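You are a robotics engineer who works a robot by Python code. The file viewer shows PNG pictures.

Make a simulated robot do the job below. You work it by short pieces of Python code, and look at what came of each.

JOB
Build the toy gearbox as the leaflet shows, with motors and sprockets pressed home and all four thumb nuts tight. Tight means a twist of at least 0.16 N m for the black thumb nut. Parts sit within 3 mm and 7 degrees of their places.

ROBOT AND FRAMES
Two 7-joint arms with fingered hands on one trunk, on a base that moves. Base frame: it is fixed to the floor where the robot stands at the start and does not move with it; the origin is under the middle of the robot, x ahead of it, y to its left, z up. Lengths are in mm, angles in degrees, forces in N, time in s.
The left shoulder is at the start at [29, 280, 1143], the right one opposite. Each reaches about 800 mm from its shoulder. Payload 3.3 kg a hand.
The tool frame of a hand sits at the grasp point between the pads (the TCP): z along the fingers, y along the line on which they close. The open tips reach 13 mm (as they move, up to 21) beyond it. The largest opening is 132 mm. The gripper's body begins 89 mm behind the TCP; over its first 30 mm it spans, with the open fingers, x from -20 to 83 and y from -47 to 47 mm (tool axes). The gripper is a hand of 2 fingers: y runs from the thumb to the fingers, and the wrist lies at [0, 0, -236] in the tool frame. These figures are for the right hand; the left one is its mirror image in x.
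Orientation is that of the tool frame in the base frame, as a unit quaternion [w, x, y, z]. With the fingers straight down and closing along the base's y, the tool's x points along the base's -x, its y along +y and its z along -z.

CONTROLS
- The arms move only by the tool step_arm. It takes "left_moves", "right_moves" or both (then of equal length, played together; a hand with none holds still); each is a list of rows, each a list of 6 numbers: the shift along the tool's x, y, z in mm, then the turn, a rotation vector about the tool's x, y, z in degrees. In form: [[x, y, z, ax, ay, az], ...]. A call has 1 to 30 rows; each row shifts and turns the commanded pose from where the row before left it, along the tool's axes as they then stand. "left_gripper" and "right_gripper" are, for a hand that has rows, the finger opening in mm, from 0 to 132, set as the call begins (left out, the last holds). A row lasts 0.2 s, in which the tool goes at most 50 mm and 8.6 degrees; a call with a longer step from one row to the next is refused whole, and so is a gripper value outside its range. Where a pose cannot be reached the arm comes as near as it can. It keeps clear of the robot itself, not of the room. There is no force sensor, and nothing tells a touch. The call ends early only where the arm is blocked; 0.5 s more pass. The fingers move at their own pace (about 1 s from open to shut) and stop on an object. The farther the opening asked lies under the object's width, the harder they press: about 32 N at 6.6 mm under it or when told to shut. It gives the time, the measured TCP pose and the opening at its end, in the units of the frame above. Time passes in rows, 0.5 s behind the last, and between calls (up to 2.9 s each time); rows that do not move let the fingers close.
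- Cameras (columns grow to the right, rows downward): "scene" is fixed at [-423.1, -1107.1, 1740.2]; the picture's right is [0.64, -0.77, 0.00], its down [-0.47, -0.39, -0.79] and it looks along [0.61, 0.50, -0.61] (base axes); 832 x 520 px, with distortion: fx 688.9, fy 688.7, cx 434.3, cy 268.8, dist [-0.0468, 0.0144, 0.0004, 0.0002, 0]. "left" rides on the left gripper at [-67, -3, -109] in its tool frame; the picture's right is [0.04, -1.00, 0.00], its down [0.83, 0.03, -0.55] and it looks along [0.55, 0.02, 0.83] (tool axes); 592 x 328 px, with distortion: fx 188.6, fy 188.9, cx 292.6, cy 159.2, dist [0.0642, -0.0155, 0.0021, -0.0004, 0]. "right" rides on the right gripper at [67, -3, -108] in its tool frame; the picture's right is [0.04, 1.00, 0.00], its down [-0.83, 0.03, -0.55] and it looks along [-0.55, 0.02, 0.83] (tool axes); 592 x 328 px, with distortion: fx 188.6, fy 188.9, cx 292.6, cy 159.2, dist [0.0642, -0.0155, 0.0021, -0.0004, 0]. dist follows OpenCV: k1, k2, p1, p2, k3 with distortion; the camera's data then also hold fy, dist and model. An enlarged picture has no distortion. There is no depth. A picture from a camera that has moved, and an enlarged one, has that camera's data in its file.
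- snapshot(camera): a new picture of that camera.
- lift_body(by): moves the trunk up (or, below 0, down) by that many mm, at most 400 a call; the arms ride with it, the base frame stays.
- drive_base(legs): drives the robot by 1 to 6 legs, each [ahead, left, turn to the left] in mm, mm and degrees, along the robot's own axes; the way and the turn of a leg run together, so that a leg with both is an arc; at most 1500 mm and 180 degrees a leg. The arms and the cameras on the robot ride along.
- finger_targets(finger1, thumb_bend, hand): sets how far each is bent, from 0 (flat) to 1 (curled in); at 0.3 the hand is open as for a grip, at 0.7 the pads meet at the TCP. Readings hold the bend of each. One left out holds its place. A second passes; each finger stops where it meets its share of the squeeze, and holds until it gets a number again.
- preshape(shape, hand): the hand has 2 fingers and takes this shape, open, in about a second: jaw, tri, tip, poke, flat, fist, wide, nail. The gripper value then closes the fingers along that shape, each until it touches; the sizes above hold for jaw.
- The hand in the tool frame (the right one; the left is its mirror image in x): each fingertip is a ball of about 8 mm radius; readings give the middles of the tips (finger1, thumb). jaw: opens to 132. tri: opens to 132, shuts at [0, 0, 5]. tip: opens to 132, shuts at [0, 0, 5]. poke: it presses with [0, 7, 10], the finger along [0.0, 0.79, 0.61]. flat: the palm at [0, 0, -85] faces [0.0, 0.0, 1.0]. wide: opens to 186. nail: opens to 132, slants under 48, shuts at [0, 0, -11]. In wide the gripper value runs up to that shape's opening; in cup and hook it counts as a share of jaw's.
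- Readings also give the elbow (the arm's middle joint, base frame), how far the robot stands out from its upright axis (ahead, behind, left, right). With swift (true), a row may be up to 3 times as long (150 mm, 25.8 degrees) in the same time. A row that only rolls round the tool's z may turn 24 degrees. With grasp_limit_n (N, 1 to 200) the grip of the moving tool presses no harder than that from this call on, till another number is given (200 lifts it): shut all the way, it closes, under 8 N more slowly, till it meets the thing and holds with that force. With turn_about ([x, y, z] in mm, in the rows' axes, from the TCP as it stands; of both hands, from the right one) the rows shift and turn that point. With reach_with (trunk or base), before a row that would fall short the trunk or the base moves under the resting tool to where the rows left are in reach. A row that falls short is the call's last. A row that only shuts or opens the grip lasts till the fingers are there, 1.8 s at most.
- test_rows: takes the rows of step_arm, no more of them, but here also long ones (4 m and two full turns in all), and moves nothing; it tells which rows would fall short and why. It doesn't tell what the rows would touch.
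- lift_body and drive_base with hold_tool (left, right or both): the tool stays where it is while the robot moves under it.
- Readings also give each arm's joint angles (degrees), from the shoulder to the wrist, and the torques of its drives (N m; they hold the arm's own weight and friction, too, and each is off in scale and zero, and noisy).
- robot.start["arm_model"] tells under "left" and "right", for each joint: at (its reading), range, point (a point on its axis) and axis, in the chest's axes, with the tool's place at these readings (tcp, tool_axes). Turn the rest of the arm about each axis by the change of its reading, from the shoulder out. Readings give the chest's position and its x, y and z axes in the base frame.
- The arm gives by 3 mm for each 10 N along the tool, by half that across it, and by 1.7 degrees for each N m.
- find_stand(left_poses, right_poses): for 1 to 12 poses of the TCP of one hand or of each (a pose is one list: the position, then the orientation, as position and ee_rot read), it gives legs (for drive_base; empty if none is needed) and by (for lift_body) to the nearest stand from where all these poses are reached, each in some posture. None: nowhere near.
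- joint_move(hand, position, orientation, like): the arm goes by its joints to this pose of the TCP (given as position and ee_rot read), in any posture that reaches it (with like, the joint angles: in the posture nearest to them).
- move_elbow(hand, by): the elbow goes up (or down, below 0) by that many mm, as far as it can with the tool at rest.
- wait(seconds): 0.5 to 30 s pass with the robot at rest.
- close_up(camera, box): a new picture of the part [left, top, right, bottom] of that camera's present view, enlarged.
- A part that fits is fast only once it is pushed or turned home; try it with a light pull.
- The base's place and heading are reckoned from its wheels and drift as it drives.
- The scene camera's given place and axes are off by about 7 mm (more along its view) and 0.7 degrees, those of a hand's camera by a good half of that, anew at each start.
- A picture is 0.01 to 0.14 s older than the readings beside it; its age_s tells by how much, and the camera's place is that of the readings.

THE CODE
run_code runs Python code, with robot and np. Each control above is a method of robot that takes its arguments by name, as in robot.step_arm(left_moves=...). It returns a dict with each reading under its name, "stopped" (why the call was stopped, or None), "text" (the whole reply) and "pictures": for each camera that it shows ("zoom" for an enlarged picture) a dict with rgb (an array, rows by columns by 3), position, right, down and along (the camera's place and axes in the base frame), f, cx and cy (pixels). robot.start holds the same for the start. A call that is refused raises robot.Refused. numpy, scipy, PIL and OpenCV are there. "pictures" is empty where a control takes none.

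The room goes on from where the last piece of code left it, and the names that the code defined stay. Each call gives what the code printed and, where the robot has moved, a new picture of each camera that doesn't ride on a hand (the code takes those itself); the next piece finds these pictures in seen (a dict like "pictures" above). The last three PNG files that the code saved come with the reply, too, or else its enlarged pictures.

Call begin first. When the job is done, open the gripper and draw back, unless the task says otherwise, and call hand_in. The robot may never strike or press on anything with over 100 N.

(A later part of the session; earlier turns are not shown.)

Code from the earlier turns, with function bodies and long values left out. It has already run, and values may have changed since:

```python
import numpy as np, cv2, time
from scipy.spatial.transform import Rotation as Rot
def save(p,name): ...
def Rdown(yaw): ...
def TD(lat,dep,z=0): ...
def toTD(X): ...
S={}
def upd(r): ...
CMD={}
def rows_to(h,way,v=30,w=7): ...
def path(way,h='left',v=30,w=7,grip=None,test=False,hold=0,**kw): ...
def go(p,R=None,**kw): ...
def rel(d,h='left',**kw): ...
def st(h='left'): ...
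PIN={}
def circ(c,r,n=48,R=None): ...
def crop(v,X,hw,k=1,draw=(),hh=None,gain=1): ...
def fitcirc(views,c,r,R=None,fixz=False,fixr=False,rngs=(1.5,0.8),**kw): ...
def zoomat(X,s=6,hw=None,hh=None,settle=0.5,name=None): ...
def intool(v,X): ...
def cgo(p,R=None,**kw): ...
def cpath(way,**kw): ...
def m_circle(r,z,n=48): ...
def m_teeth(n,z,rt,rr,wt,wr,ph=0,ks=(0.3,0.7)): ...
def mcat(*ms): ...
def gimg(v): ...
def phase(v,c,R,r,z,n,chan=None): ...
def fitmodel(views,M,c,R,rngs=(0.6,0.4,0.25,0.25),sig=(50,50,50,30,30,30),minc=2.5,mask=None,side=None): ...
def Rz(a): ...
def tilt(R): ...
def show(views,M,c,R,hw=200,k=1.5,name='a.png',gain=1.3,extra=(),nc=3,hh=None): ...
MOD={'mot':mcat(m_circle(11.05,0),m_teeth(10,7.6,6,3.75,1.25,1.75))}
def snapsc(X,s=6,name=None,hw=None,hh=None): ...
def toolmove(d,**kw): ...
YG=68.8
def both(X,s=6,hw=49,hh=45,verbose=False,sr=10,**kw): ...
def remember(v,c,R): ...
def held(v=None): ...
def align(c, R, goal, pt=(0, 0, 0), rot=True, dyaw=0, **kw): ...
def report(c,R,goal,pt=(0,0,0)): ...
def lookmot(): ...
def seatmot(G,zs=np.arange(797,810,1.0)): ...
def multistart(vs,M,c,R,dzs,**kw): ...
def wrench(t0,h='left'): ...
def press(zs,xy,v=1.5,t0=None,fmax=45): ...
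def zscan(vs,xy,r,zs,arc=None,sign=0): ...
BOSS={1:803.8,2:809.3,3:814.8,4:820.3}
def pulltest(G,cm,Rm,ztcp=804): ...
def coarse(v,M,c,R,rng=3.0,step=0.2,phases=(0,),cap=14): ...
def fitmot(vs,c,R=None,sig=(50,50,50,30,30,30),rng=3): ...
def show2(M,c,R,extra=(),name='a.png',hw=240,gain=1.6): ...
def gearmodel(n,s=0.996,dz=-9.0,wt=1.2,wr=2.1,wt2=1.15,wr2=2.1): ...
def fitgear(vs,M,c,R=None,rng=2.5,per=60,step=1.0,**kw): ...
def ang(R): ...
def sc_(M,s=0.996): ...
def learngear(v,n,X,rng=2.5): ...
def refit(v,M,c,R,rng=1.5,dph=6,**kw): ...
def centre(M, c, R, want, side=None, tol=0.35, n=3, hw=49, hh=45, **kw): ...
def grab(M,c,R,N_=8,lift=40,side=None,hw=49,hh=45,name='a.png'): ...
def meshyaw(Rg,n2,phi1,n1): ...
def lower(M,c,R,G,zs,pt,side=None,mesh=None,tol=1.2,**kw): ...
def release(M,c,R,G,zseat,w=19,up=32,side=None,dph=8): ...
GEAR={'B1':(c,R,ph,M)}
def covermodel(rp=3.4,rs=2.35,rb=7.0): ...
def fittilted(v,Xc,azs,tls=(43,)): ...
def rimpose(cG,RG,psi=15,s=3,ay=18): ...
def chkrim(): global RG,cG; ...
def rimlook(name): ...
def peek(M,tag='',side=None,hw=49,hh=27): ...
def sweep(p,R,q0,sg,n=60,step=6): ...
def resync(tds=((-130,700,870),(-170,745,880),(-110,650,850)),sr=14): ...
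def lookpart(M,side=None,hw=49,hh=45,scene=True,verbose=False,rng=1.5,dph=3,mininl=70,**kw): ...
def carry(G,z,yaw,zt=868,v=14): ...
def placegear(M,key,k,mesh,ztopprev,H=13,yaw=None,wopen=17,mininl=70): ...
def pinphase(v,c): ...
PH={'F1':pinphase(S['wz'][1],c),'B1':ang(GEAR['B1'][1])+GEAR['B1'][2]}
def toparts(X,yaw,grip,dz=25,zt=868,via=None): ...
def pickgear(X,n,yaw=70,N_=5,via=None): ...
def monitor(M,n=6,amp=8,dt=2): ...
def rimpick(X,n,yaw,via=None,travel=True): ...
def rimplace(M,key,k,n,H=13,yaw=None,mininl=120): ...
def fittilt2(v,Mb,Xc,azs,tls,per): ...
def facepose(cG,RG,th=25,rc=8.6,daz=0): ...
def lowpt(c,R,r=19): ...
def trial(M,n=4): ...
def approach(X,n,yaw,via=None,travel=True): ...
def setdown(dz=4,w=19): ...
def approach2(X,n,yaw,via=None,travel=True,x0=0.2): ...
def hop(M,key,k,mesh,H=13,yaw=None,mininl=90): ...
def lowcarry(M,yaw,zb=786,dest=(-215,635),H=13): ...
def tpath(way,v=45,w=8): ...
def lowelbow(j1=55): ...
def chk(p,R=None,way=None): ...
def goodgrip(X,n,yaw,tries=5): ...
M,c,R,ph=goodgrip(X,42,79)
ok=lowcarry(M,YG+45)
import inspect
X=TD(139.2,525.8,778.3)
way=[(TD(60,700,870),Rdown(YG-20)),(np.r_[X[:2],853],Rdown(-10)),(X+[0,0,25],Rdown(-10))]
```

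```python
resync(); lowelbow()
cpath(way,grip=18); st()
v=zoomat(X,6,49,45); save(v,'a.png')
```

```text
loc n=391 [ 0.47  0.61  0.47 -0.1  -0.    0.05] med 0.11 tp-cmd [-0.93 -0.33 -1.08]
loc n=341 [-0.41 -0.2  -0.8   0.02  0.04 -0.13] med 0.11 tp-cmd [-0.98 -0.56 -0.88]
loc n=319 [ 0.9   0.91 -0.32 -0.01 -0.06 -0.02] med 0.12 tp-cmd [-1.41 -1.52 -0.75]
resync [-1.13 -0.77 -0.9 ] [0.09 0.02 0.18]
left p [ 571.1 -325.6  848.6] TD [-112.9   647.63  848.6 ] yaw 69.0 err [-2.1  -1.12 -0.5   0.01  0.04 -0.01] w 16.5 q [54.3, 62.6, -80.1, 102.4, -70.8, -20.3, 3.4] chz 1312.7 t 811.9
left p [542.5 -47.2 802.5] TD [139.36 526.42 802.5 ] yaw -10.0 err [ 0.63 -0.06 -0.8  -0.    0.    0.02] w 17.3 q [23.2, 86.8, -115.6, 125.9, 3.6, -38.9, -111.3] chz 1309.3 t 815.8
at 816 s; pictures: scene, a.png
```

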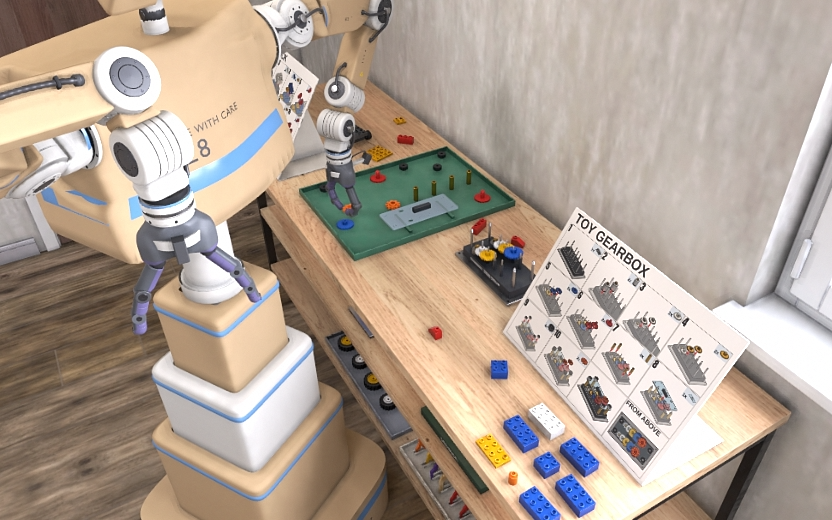

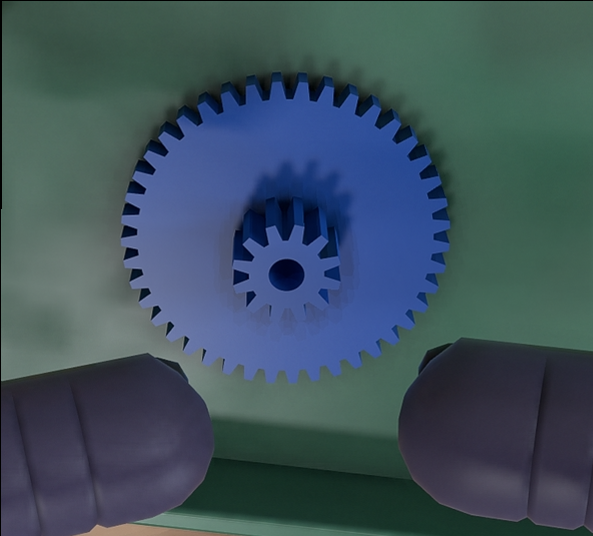

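```python
M,c,R,ph=goodgrip(X,42,-10)
st()
hz=S['held'][0][2]; p=CMD['left'][0]; z=786+13+hz
print(tpath([(np.r_[p[:2],z],None),(TD(-40,625,z),Rdown(YG)),(TD(-215,635,z-12),Rdown(YG-45))]))
```

```text
gear 42 [139.86 526.27 778.26] [-0.02 -0.04] wheel ph 7.8 pinion rel 26.7 {'n': 309, 'inl': 292, 'med': 0.014}
 centre [ 0.02  0.27 -7.57] {'n': 260, 'inl': 247, 'med': 0.011}
 centre [ -0.12  -0.36 -10.79] {'n': 261, 'inl': 247, 'med': 0.012}
down [  0.07  -0.33 -12.64] tilt [0.01 0.03] 186 w 17.4 [[0.5, 16.8, -10.4], [0.5, -17.0, -10.2]] t 821.8
closed [  0.05  -0.95 -13.72] tilt [ 1.26 -0.16] 181 w 6.6 [[0.2, 10.3, -10.1], [-0.4, -12.1, -11.8]] t 823.5
lifted [  0.06  -0.87 -13.63] tilt [ 1.54 -0.34] 183 w 6.6 [[0.2, 10.3, -10.1], [-0.4, -12.1, -11.8]] t 824.8
tested [  0.08  -0.86 -13.59] tilt [ 1.51 -0.14] 182 w 6.6 [[0.2, 10.3, -10.1], [-0.4, -12.1, -11.8]] t 827.0
left p [544.7 -45.5 769.4] TD [141.7  527.91 769.4 ] yaw -10.0 err [ 1.36  0.59 -1.22  0.12  0.1   0.02] w 6.6 q [25.5, 80.1, -120.2, 118.1, 5.7, -36.9, -109.0] chz 1310.0 t 827.0
every row is in reach
at 827 s; pictures: scene, c.png
```

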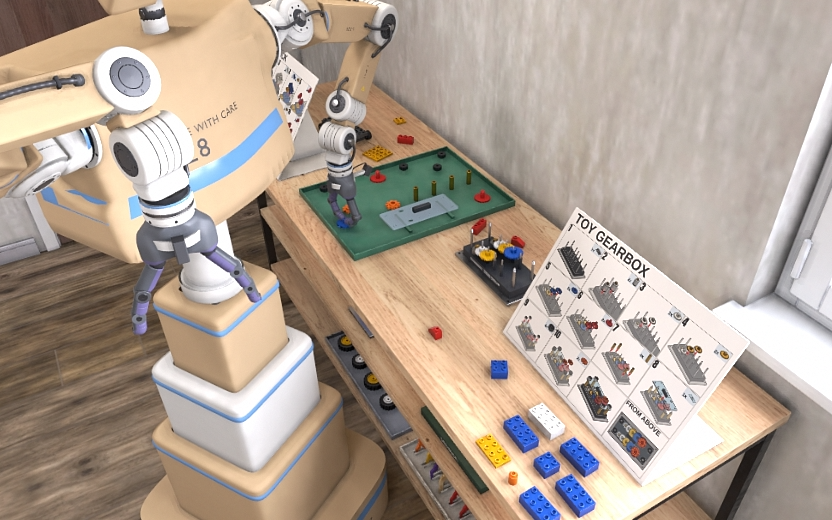

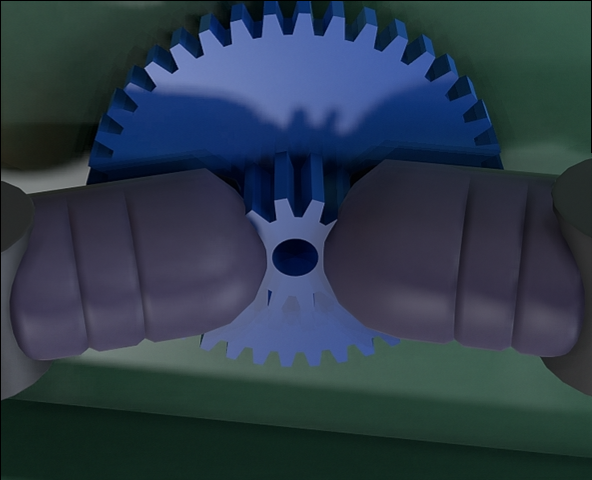

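```python
ok=lowcarry(M,YG-45); print(ok); st()
if ok:
    c,R=hop(M,'F3',3,(42,PH['F2'],12))
    PH['F3']=pinphase(S['wz'][1],c)
    st()
```

```text
carried [  0.24  -1.22 -13.04] tilt [ 0.47 -1.18] 185 w 5.8 [[0.7, 10.2, -11.4], [-0.4, -12.1, -11.8]] t 833.3
True
left p [ 523.5 -419.7  773.2] TD [-217.56  634.72  773.2 ] yaw 23.9 err [-1.13 -2.31 -0.21 -0.31 -0.18  0.1 ] w 5.8 q [63.0, 37.1, -100.5, 70.9, -56.9, -12.2, -44.2] chz 1311.4 t 833.3
{'n': 193, 'inl': 176, 'med': 0.01} in tool [  0.2   -1.12 -13.22] tp-cmd [-0.31 -0.15  0.68] w 5.9
part-goal lat -1.35 dep 0.73 z 11.85 tilt [ 0.55 -1.34]
{'n': 198, 'inl': 177, 'med': 0.01} in tool [  0.2   -1.12 -13.21] tp-cmd [-0.59 -0.21  0.46] w 5.9
part-goal lat -0.29 dep -0.06 z 2.08 tilt [0.11 0.33]
{'n': 193, 'inl': 173, 'med': 0.01} in tool [  0.23  -1.17 -13.34] tp-cmd [-0.46 -0.6   0.44] w 6.1
part-goal lat 0.22 dep -0.12 z 0.10 tilt [-0.5  -0.77]
{'n': 186, 'inl': 168, 'med': 0.015} in tool [  0.18  -1.12 -13.33] tp-cmd [-0.09 -0.32  0.16] w 6.1
part-goal lat 0.33 dep 0.10 z -0.28 tilt [-0.03  0.05]
seated? [-0.14  0.27 -0.01] [-0.08 -0.09] {'n': 242, 'inl': 210, 'med': 0.019}
pinion phase 2.5 {'n': 66, 'inl': 63, 'med': 0.051}
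left p [ 603.2 -455.   835.2] TD [-223.77  721.67  835.2 ] yaw 22.5 err [-0.17  0.62  0.24 -0.07  0.18 -0.17] w 16.6 q [72.3, 38.3, -100.3, 54.6, -64.7, 1.8, -60.3] chz 1310.8 t 846.0
at 846 s; pictures: scene, c.png, b.png, a.png
```

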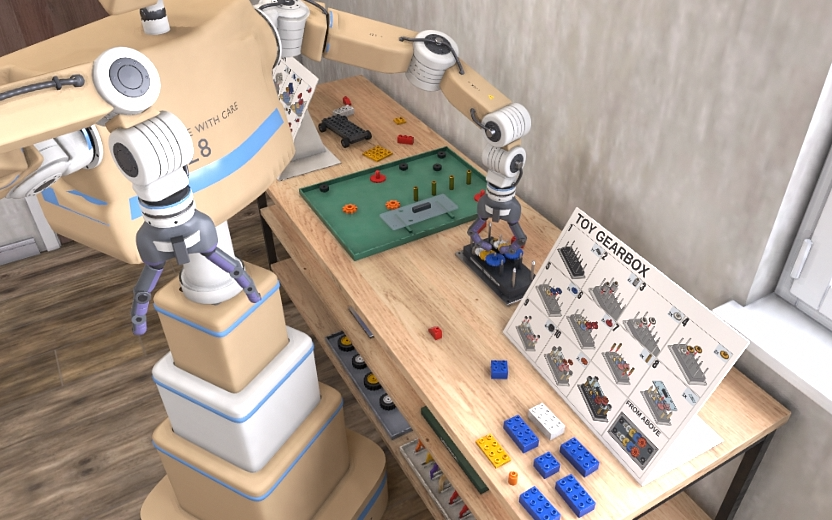

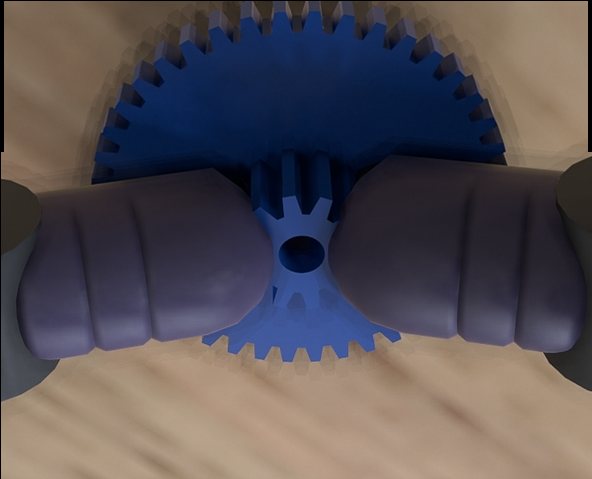

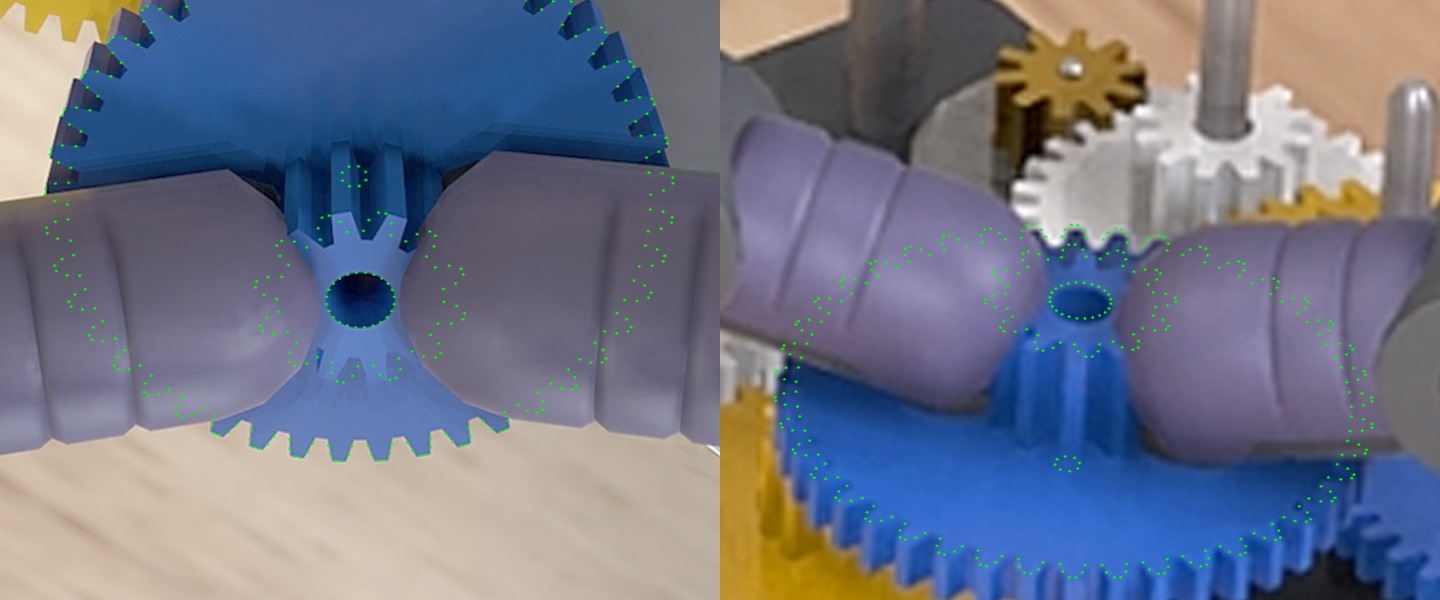

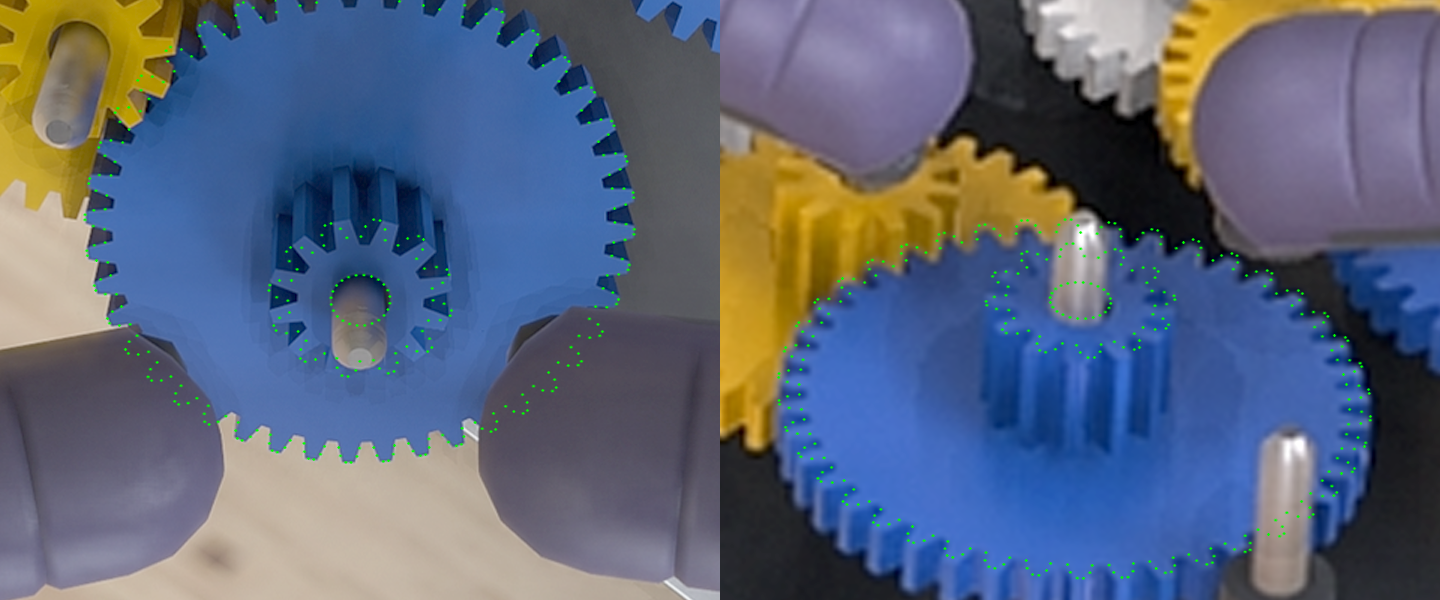

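```python
MB42=M; print(type(M),[np.shape(m) for m in M], np.unique(np.round(M[0][:,2],2),return_counts=True))
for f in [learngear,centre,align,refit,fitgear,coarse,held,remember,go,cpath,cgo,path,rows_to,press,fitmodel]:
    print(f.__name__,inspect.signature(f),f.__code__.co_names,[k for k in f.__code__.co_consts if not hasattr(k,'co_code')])
rel([0,0,35],v=10)
cgo(TD(-100,730,885),Rdown(YG)); lowelbow()
upd(robot.preshape(shape='jaw',hand='left')); toolmove([0,0,0],grip=30); st()
X=TD(294.9,700.1,790)
way=[(TD(60,720,875),Rdown(YG)),(np.r_[X[:2],860],Rdown(YG)),(X+[0,0,25],Rdown(YG))]
print(tpath(way))
```

```text
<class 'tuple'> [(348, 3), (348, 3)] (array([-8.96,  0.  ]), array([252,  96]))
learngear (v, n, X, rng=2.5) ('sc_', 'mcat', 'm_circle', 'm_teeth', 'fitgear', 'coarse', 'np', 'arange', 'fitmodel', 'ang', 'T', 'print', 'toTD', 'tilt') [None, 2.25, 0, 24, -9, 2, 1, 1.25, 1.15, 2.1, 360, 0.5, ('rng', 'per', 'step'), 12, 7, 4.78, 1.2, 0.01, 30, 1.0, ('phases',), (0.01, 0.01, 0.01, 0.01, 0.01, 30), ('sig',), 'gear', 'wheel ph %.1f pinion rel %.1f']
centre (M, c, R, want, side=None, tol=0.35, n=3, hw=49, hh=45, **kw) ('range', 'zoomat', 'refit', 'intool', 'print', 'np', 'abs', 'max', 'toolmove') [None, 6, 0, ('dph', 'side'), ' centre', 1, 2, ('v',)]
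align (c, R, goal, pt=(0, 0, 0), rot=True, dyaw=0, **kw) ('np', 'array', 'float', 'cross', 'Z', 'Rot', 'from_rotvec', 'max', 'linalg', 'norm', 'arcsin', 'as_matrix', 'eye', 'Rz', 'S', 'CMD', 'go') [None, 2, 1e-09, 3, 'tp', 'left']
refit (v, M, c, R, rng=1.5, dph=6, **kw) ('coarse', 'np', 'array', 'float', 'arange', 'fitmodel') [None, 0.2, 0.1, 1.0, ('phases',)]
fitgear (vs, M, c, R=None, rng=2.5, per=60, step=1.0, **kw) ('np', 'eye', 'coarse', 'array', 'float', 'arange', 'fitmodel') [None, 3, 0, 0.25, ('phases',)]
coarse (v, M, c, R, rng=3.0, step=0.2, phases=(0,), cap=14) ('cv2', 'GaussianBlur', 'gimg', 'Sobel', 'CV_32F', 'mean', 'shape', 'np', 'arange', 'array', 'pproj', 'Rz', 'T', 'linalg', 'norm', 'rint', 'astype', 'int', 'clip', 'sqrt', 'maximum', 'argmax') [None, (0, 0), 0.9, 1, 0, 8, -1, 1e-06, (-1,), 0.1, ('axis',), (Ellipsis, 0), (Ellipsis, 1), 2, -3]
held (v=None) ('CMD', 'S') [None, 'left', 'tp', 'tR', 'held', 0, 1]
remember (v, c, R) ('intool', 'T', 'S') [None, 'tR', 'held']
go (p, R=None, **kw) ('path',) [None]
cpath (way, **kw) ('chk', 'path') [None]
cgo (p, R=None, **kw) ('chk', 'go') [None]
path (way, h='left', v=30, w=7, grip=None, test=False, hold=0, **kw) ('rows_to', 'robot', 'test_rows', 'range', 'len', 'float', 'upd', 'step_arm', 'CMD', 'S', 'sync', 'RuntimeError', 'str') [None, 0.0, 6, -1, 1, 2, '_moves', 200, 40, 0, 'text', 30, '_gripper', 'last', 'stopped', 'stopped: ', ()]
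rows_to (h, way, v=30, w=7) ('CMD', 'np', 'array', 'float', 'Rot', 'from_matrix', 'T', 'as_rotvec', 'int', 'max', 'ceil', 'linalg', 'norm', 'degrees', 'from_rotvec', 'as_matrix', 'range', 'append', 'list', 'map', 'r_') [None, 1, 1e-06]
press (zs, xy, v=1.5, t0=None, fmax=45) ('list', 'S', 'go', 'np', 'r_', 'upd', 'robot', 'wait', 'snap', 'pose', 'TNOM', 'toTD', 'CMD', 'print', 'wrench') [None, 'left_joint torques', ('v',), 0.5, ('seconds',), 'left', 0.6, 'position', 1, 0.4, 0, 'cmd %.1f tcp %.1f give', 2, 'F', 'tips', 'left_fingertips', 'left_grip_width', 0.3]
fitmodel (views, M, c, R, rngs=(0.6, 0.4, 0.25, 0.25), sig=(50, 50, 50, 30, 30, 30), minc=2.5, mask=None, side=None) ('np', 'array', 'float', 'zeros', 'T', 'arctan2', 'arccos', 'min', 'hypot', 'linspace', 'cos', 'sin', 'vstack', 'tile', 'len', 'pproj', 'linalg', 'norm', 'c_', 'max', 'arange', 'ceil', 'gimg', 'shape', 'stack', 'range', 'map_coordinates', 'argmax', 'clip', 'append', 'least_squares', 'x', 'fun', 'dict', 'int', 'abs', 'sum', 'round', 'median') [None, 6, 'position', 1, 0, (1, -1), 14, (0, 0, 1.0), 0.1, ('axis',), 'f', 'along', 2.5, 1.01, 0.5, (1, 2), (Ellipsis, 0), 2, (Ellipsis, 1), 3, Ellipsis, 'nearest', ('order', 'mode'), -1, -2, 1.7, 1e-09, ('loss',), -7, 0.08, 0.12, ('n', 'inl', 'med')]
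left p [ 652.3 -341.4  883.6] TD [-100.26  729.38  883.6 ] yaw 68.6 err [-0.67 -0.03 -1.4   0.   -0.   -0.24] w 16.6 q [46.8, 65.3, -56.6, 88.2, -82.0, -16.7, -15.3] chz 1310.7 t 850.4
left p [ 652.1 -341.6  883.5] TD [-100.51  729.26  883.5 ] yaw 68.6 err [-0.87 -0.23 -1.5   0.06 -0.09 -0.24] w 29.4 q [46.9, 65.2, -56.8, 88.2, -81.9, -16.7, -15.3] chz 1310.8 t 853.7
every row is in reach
at 854 s; pictures: scene
```

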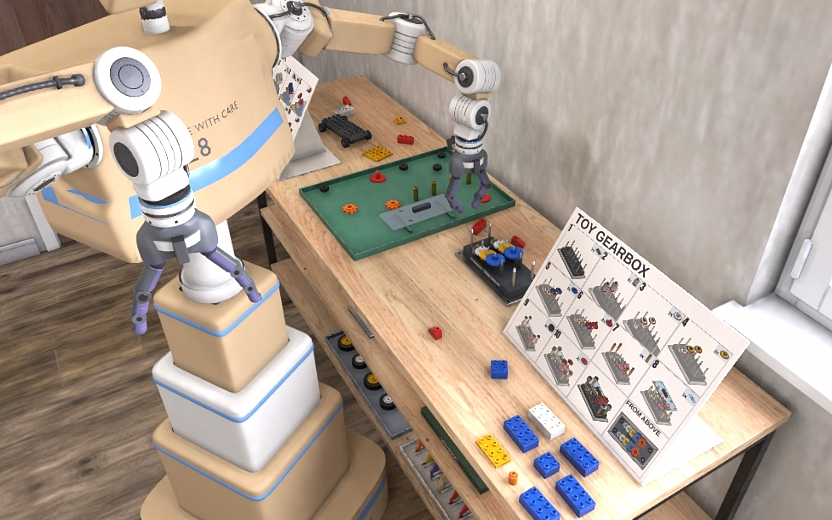

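```python
cpath(way); st()
v1=zoomat(X+[0,0,-10],6,49,45); 
cgo(X+[0,0,10],v=8)
v2=zoomat(X+[0,0,-10],6,49,45); 
save(np.hstack([v1['rgb'][:530,:590],v2['rgb'][:530,:590]]),'a.png')
```

```text
left p [759.   40.8 812.1] TD [295.49 700.31 812.1 ] yaw 68.6 err [ 0.4   0.48 -2.9   0.06 -0.09 -0.24] w 30.1 q [12.2, 93.5, -113.9, 82.2, 12.3, 10.8, -31.0] chz 1313.6 t 858.0
at 860 s; pictures: scene, a.png
```

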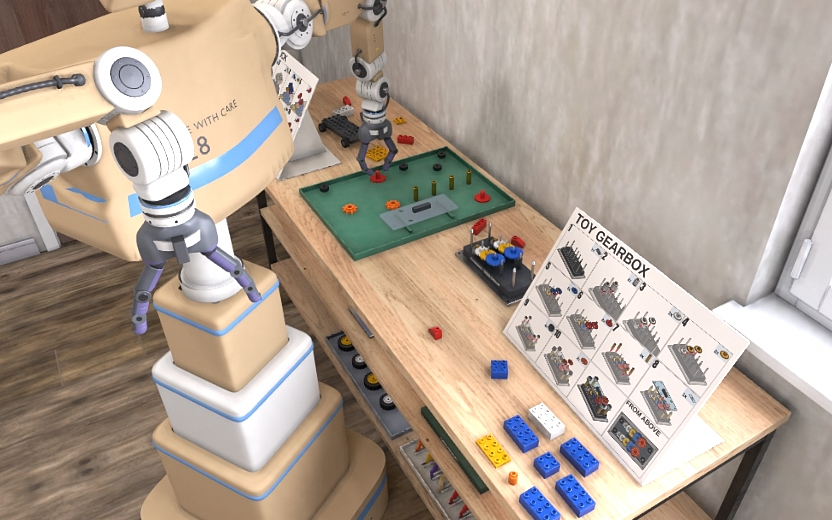

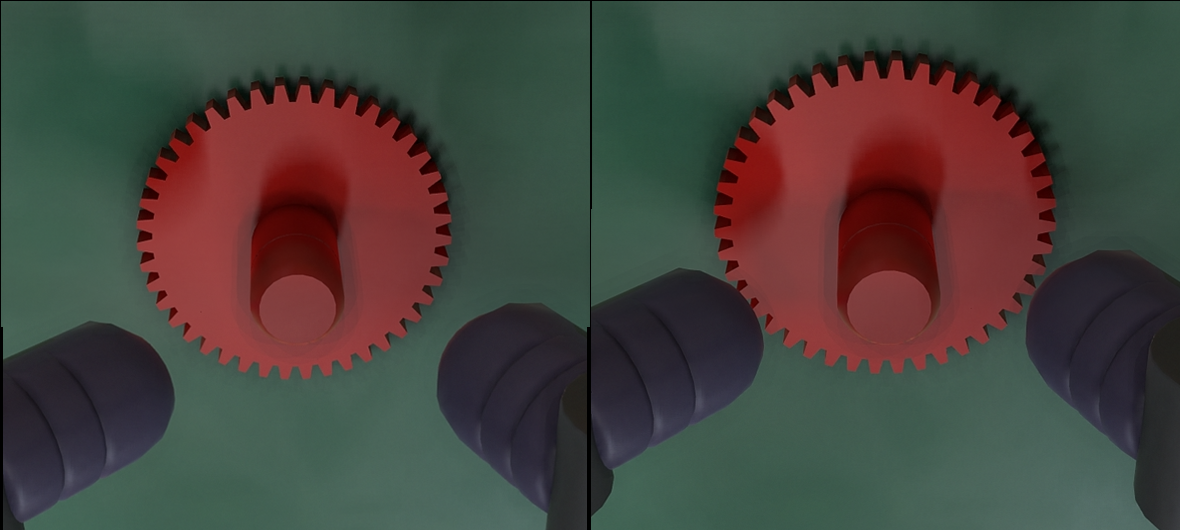

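```python
W42=sc_(m_teeth(42,0,22,19.75,1.15,2.1)) if False else None
idx=MB42[0][:,2]<-5
W42=(MB42[0][idx]*[1,1,0],MB42[1][idx])
for v in (v1,v2):
    c,R,i=fitgear([v],W42,np.r_[X[:2],769.3],rng=4,per=360/42,step=0.5); print(toTD(c),tilt(R),ang(R),i)
    best=[]
    for r in (4.6,4.8,5.0):
        best.append((r,zscan([v],c[:2],r,np.arange(785,795,0.1))))
    print(best,c[2])
    print(fitcirc([v],np.r_[c[:2],best[1][1][0]],4.8,fixz=True))
save(crop(v2,c+[0,0,10],200,2.5,[W42[0]@R.T+c,circ(np.r_[c[:2],best[1][1][0]],4.8,36),circ(c,6,36)],gain=1.6),'a.png')
```

```text
[295.84 700.81 769.83] [ 0.02 -0.03] 2.817731174387011 {'n': 252, 'inl': 251, 'med': 0.015}
[(4.6, (np.float64(789.7000000000011), np.float32(16.79024), np.float32(3.4752915))), (4.8, (np.float64(790.2000000000012), np.float32(21.992159), np.float32(3.4570222))), (5.0, (np.float64(790.8000000000013), np.float32(15.33939), np.float32(3.1474576)))] 769.8313723360787
(array([759.61,  40.98, 790.2 ]), np.float64(4.7559484859195), np.float64(0.013104301351386738), 44)
[295.17 701.72 768.13] [-0.02 -0.03] 2.92125688997218 {'n': 244, 'inl': 241, 'med': 0.013}
[(4.6, (np.float64(788.1000000000007), np.float32(17.500605), np.float32(3.1335945))), (4.8, (np.float64(788.5000000000008), np.float32(22.418928), np.float32(3.0287929))), (5.0, (np.float64(789.1000000000009), np.float32(15.422725), np.float32(2.8319209)))] 768.1291985022824
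(array([760.2 ,  40.01, 788.5 ]), np.float64(4.779783371254205), np.float64(0.02456829502864139), 45)
at 860 s; pictures: a.png
```

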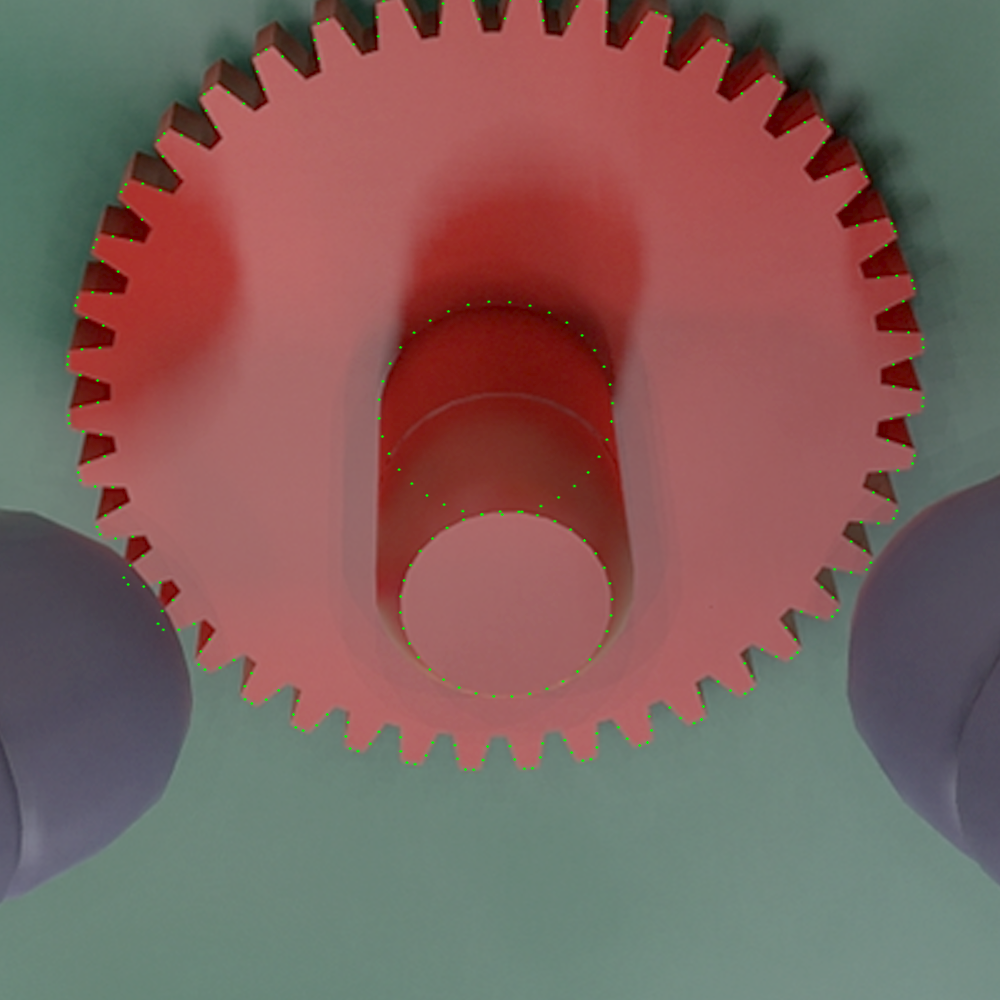

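```python
MR=mcat(m_circle(4.78,0),(W42[0]+[0,0,-20.4],W42[1])); MOD['red']=MR
def peek2(M,tag='',side=None,hw=49,hh=45,off=-8,dph=4,**kw):
    v=zoomat(held()[0]+[0,0,off],6,hw,hh); c,R,i=refit(v,M,*held(v),side=side,dph=dph,**kw); remember(v,c,R)
    print(tag,intool(v,c),'tilt',tilt(R),i['inl'],'w',S['left_grip_width'],S['left_fingertips'],'t',S['clock']); return v,c,R
def pickjaw(M,v,c,R,zt,N=16,x0=0.2,lift=5,side=None,**kw):
    want=np.array([x0,-0.4,zt]); remember(v,c,R)
    for k in range(5):
        d=S['held'][0]-want
        if k and abs(d[0])<0.3 and abs(d[1])<0.6 and abs(d[2])<0.8: break
        toolmove(d,v=4 if k==0 else 2); S['held']=(want.copy(),S['held'][1]); v,c,R=peek2(M,'down',side,**kw)
    else: raise RuntimeError('not centred')
    toolmove([0,0,0],grip=0,grasp_limit_n=N); upd(robot.wait(seconds=0.5)); peek2(M,'closed',side,**kw)
    rel([0,0,lift],v=2.5); v,c,R=peek2(M,'lifted',side,**kw); a=S['held'][0].copy()
    p,R0=CMD['left']; path([(p+TD(4,0),Rz(6)@R0),(p,R0)],v=6); upd(robot.wait(seconds=1)); v,c,R=peek2(M,'tested',side,**kw)
    save(crop(v,c+[0,0,-8],240,1.5,[M[0]@R.T+c],gain=1.5),'c.png')
    return c,R,np.abs(S['held'][0]-a).max()<0.25
c,R,i=refit(v2,MR,c+[0,0,20.4],R); print(toTD(c),i)
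c,R,ok=pickjaw(MR,v2,c,R,-2.3); print(ok)
```

```text
[295.16 701.71 788.52] {'n': 286, 'inl': 279, 'med': 0.012}
down [ 0.83 -0.63 -1.57] tilt [ 0.11 -0.1 ] 234 w 30.1 [[-0.4, 22.7, 5.0], [0.3, -23.4, 5.1]] t 861.1
down [ 0.46 -0.59 -2.67] tilt [-0.08  0.03] 230 w 30.1 [[-0.4, 22.7, 5.0], [0.3, -23.4, 5.1]] t 862.3
closed [ 0.51  0.51 -3.56] tilt [-0.09 -1.09] 207 w 9.6 [[-0.5, 11.8, 4.5], [-0.4, -10.7, 3.8]] t 864.7
lifted [ 0.54  0.5  -3.51] tilt [-0.01 -1.11] 202 w 9.6 [[-0.5, 11.8, 4.5], [-0.4, -10.7, 3.8]] t 865.9
tested [ 0.55  0.5  -3.48] tilt [ 0.22 -1.29] 205 w 9.6 [[-0.5, 11.8, 4.5], [-0.4, -10.7, 3.8]] t 868.2
True
at 868 s; pictures: scene, c.png
```

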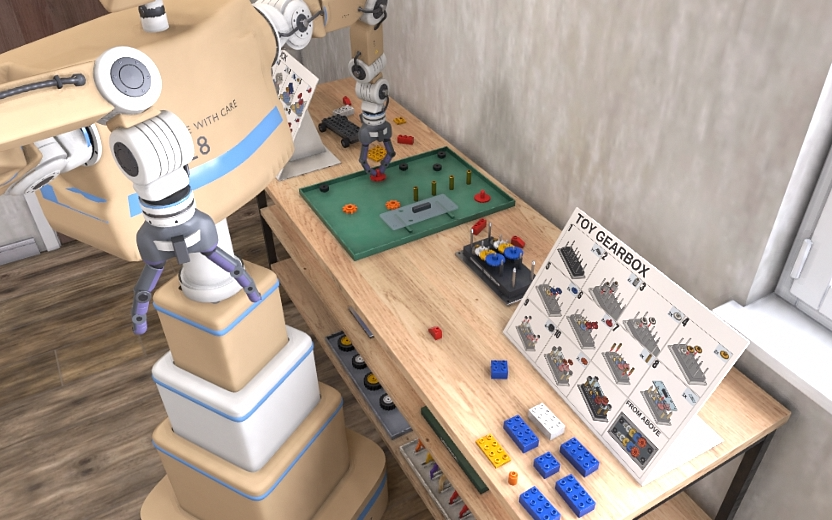

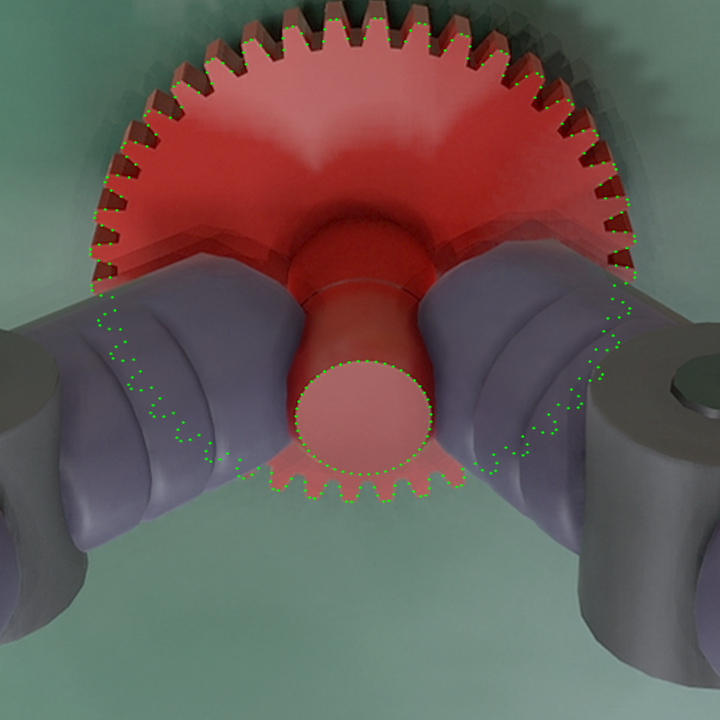

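```python
H=24.4
def carry2(M,H,dest,yaw,zb=812,side=None,via=((60,660),),**kw):
    hz=S['held'][0][2]; a=S['held'][0].copy(); p=CMD['left'][0]; z=zb+H+hz
    cpath([(np.r_[p[:2],z],None)]+[(TD(*q,z),Rdown(yaw)) for q in via]+[(TD(*dest,z),Rdown(yaw))],v=20,w=6)
    v,c,R=peek2(M,'carried',side,**kw); save(v,'c.png'); st(); return np.abs(S['held'][0]-a).max()<1.5 and S['left_grip_width']>4
ok=carry2(MR,H,(-130,640),YG); print(ok)
def over(M,G,H,yaw,side=None,mesh=None,zb=849,gap=2.3,tol=0.5,ttol=1.5,mininl=90,**kw):
    pt=(0,0,-H); hz=S['held'][0][2]; zt=zb+H+hz; p=CMD['left'][0]
    cpath([(np.r_[p[:2],zt],None),(np.r_[G[:2],zt],Rdown(yaw))],v=16,w=6)
    c,R=lookpart(M,side,mininl=mininl,rng=2.5,**kw); report(c,R,G,pt); assert np.abs(tilt(R)).max()<9
    for it in range(5):
        align(c,R,G+[0,0,gap],pt,v=5,dyaw=meshyaw(R,*mesh) if mesh else 0)
        c,R=lookpart(M,side,mininl=mininl,rng=2.5,**kw); d=report(c,R,G,pt)
        if np.hypot(*d[:2])<tol and np.abs(tilt(R)).max()<ttol: break
    else: show2(M,c,R); raise RuntimeError('no align')
    show2(M,c,R,[circ(G,0.92,8)],name='b.png'); return c,R
if ok: c,R=over(MR,PIN['B4'],H,YG,mesh=(42,PH['B3'],12))
```

```text
carried [ 0.67  0.46 -3.18] tilt [ 0.09 -1.2 ] 198 w 9.5 [[-0.5, 11.8, 4.5], [-0.4, -10.7, 3.8]] t 874.1
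left p [ 558.8 -338.6  833. ] TD [-129.3   640.46  833.  ] yaw 68.7 err [ 0.67  0.51  0.08 -0.16  0.03 -0.15] w 9.5 q [49.0, 57.6, -73.7, 97.8, -72.4, -23.4, 1.6] chz 1311.4 t 874.1
True
{'n': 220, 'inl': 196, 'med': 0.014} in tool [ 1.    0.24 -2.38] tp-cmd [-2.53  1.44 -0.86] w 8.7
part-goal lat -3.61 dep 1.35 z 13.55 tilt [ 0.21 -0.42]
{'n': 221, 'inl': 190, 'med': 0.016} in tool [ 0.97  0.25 -2.47] tp-cmd [-2.09  2.09 -0.63] w 8.7
part-goal lat 0.51 dep 0.64 z 2.62 tilt [-0.09  0.03]
{'n': 222, 'inl': 192, 'med': 0.017} in tool [ 0.96  0.25 -2.48] tp-cmd [-2.    1.69 -0.61] w 8.7
part-goal lat 0.13 dep -0.41 z 2.33 tilt [-0.12  0.03]
at 881 s; pictures: scene, c.png, b.png
```

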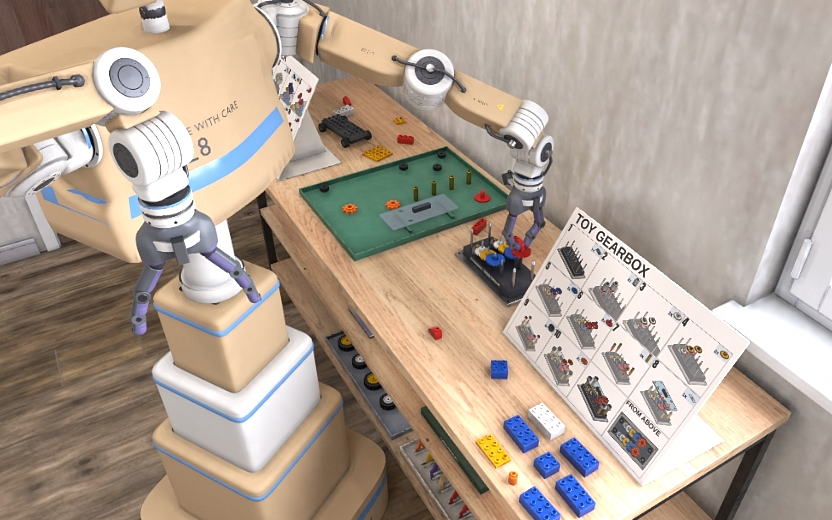

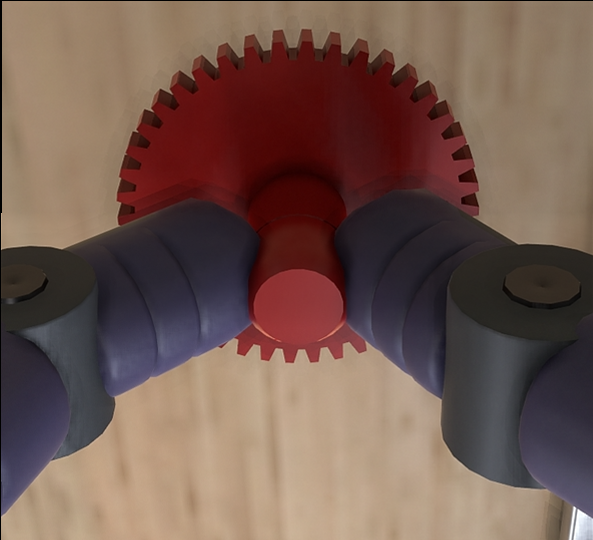

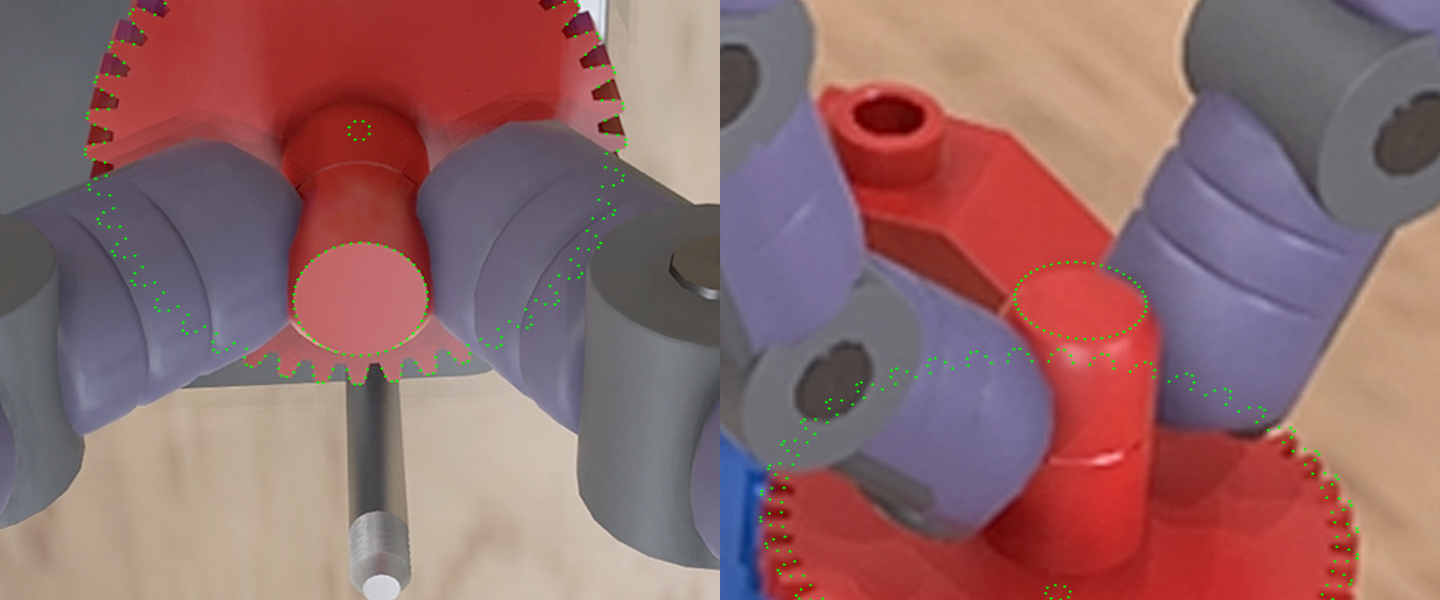

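```python
G=PIN['B4']; pt=(0,0,-H)
c,R=lower(MR,c,R,G,[G[2]-3,827,BOSS[4]+1.5],pt,mininl=90,rng=2.5,tol=1.3)
c,R=release(MR,c,R,G,BOSS[4]+H+0.2,w=26,up=22,dph=6); st()
```

```text
{'n': 223, 'inl': 194, 'med': 0.015} in tool [ 0.97  0.25 -2.48] tp-cmd [-1.85  1.7  -0.97] w 8.7
part-goal lat 0.14 dep 0.01 z -0.37 tilt [-0.12  0.02]
{'n': 222, 'inl': 196, 'med': 0.015} in tool [ 0.97  0.24 -2.49] tp-cmd [-1.72  2.11 -0.5 ] w 8.7
part-goal lat 0.10 dep 0.39 z 0.49 tilt [-0.03  0.09]
{'n': 206, 'inl': 182, 'med': 0.017} in tool [ 1.01  1.14 -2.23] tp-cmd [-1.6   2.   -1.16] w 7.9
part-goal lat 0.20 dep 0.26 z -0.88 tilt [-0.25 -2.92]
seated? [0.13 0.12 0.23] [-0.09  0.1 ] {'n': 287, 'inl': 246, 'med': 0.019}
left p [ 639.4 -500.3  865.8] TD [-254.13  771.07  865.8 ] yaw 68.2 err [ 0.15 -3.15 -0.41  0.03 -0.14 -0.18] w 25.8 q [76.3, 20.6, -122.3, 17.5, -63.2, 29.8, -24.3] chz 1311.4 t 888.7
at 889 s; pictures: scene, a.png
```

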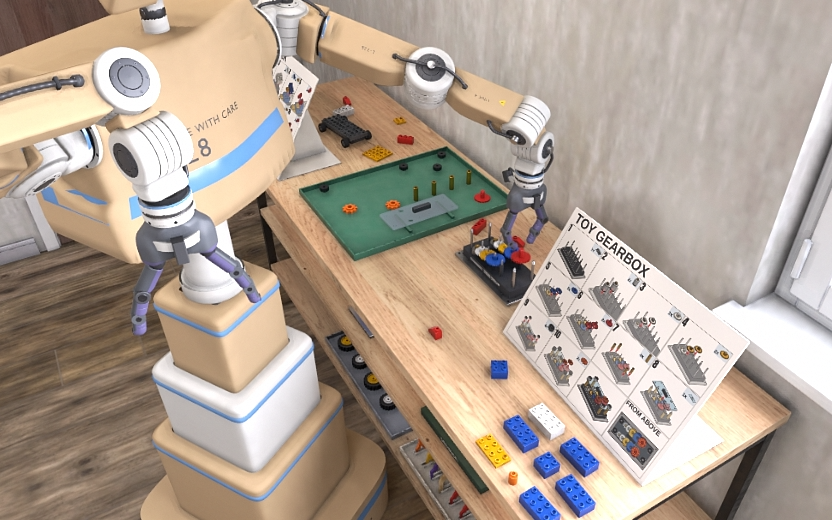

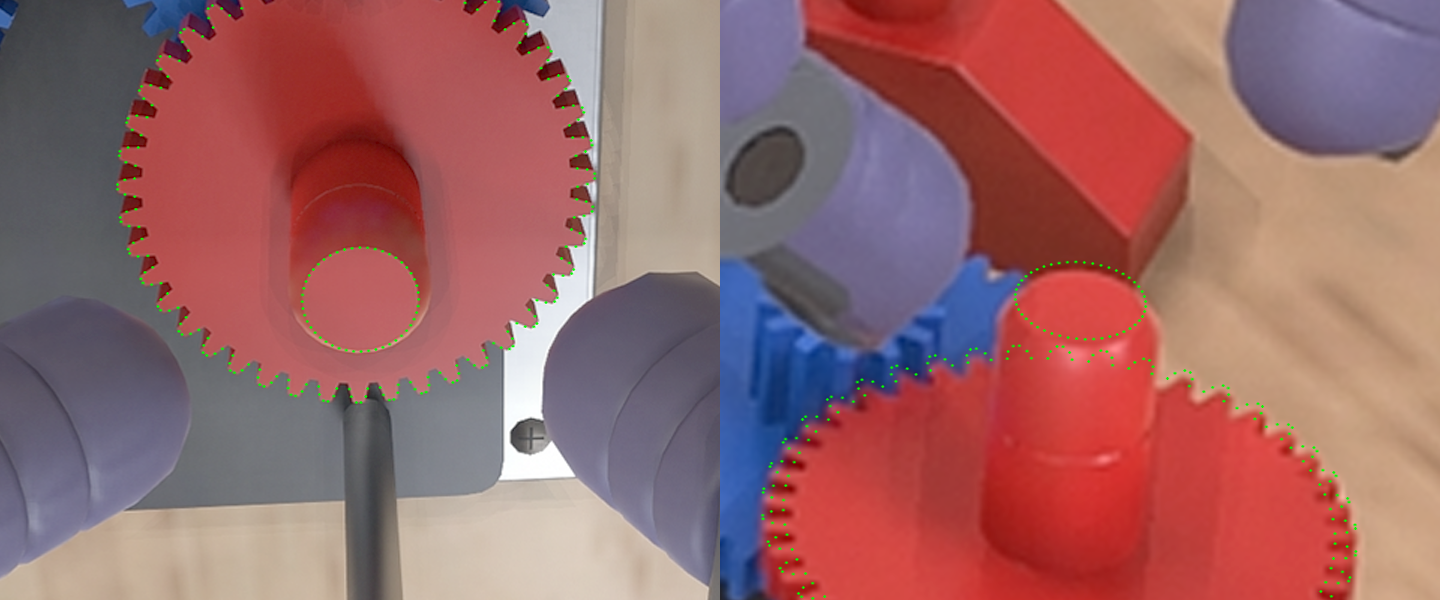

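```python
rel([0,0,15],v=10)
cgo(TD(-100,730,885),Rdown(YG)); lowelbow(); resync(); lowelbow()
def Rlean(yaw,az,deg):
    u=np.array([np.cos(np.radians(az)),np.sin(np.radians(az)),0]); return Rot.from_rotvec(np.cross([0,0,1],u)*np.radians(deg)).as_matrix()@Rdown(yaw)
print(Rlean(-20,-20,8)[:,2], np.degrees(np.arctan2(TD(0,-1)[1],TD(0,-1)[0])))
AZR=np.degrees(np.arctan2(TD(0,-1)[1],TD(0,-1)[0]))
X=TD(61.4,887.7,790)
Rr=Rlean(AZR,AZR,8)
way=[(TD(20,760,875),Rdown(YG-30)),(np.r_[X[:2],850],Rr),(X+[0,0,15],Rr)]
print(tpath(way))
```

```text
left p [ 652.1 -341.4  883.3] TD [-100.33  729.19  883.3 ] yaw 68.8 err [-0.87 -0.03 -1.7  -0.32  0.06  0.01] w 25.8 q [44.5, 64.4, -53.2, 87.3, -82.7, -17.9, -16.1] chz 1313.1 t 892.7
loc n=389 [ 0.02 -0.37 -0.51  0.06  0.06  0.08] med 0.12 tp-cmd [ 0.18 -0.   -1.01]
loc n=333 [ 0.12 -0.06 -0.85 -0.05  0.04 -0.01] med 0.10 tp-cmd [-0.   -0.43 -1.41]
loc n=332 [ 0.82 -0.25 -0.32  0.01  0.13  0.05] med 0.09 tp-cmd [ 0.65 -0.28 -1.1 ]
resync [-0.13  0.34 -1.17] [-0.24 -0.02  0.02]
left p [ 574.1 -323.8  846.8] TD [-110.19  649.84  846.8 ] yaw 68.8 err [-0.49  0.11 -2.03 -0.01 -0.01 -0.01] w 25.8 q [35.5, 59.4, -52.3, 100.3, -81.6, -26.6, -1.7] chz 1312.1 t 898.5
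[-0.13  0.05 -0.99] 160.20000000000002
every row is in reach
at 898 s; pictures: scene, 2583_zoom.png, 2584_zoom.png, 2585_zoom.png
```

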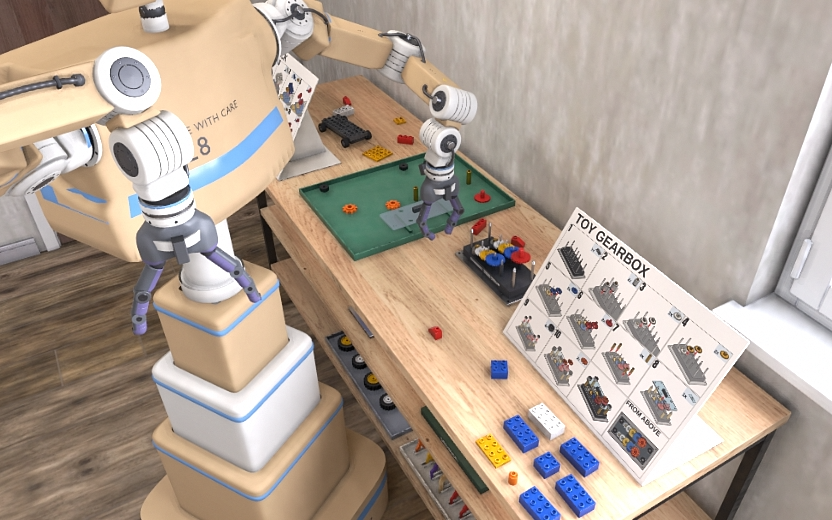

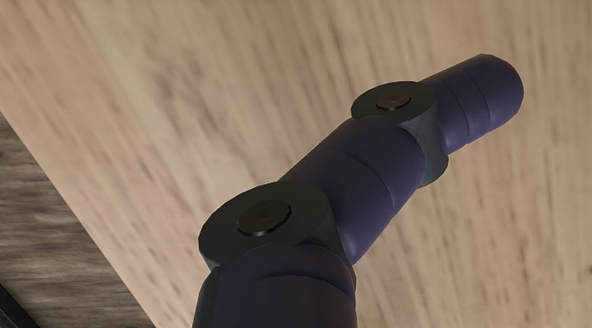

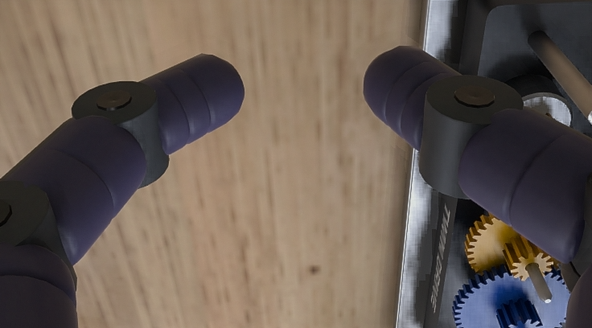

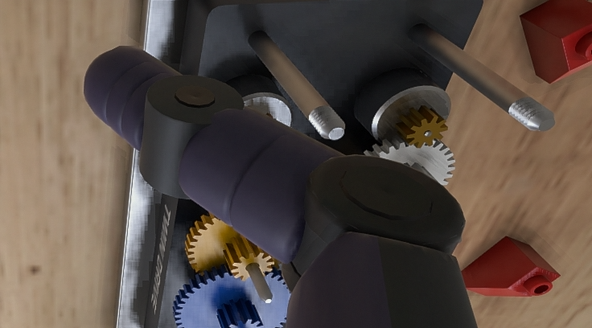

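```python
way=[(TD(-60,700,875),Rdown(YG+10)),(TD(20,780,870),Rlean(YG+50,AZR,8)),(np.r_[X[:2],845],Rr),(X+[0,0,15],Rr)]
print(tpath(way)); cpath(way,grip=30); st()
v=zoomat(X+[0,0,-10],6,49,45)
c,R,i=fitgear([v],MR,X,rng=4,per=360/42,step=0.5); print(toTD(c),tilt(R),i)
save(crop(v,c+[0,0,-8],240,1.5,[MR[0]@R.T+c],gain=1.5),'a.png')
```

```text
every row is in reach
left p [ 856.2 -244.3  805. ] TD [ 60.17 888.34 805.  ] yaw 160.0 err [ 0.18 -1.37  0.    0.25  0.03 -0.17] w 29.5 q [37.0, 63.7, -58.6, 33.7, -55.1, -0.3, 24.1] chz 1312.3 t 902.5
[ 62.45 887.53 790.2 ] [0.02 0.06] {'n': 292, 'inl': 281, 'med': 0.012}
at 903 s; pictures: scene, a.png
```

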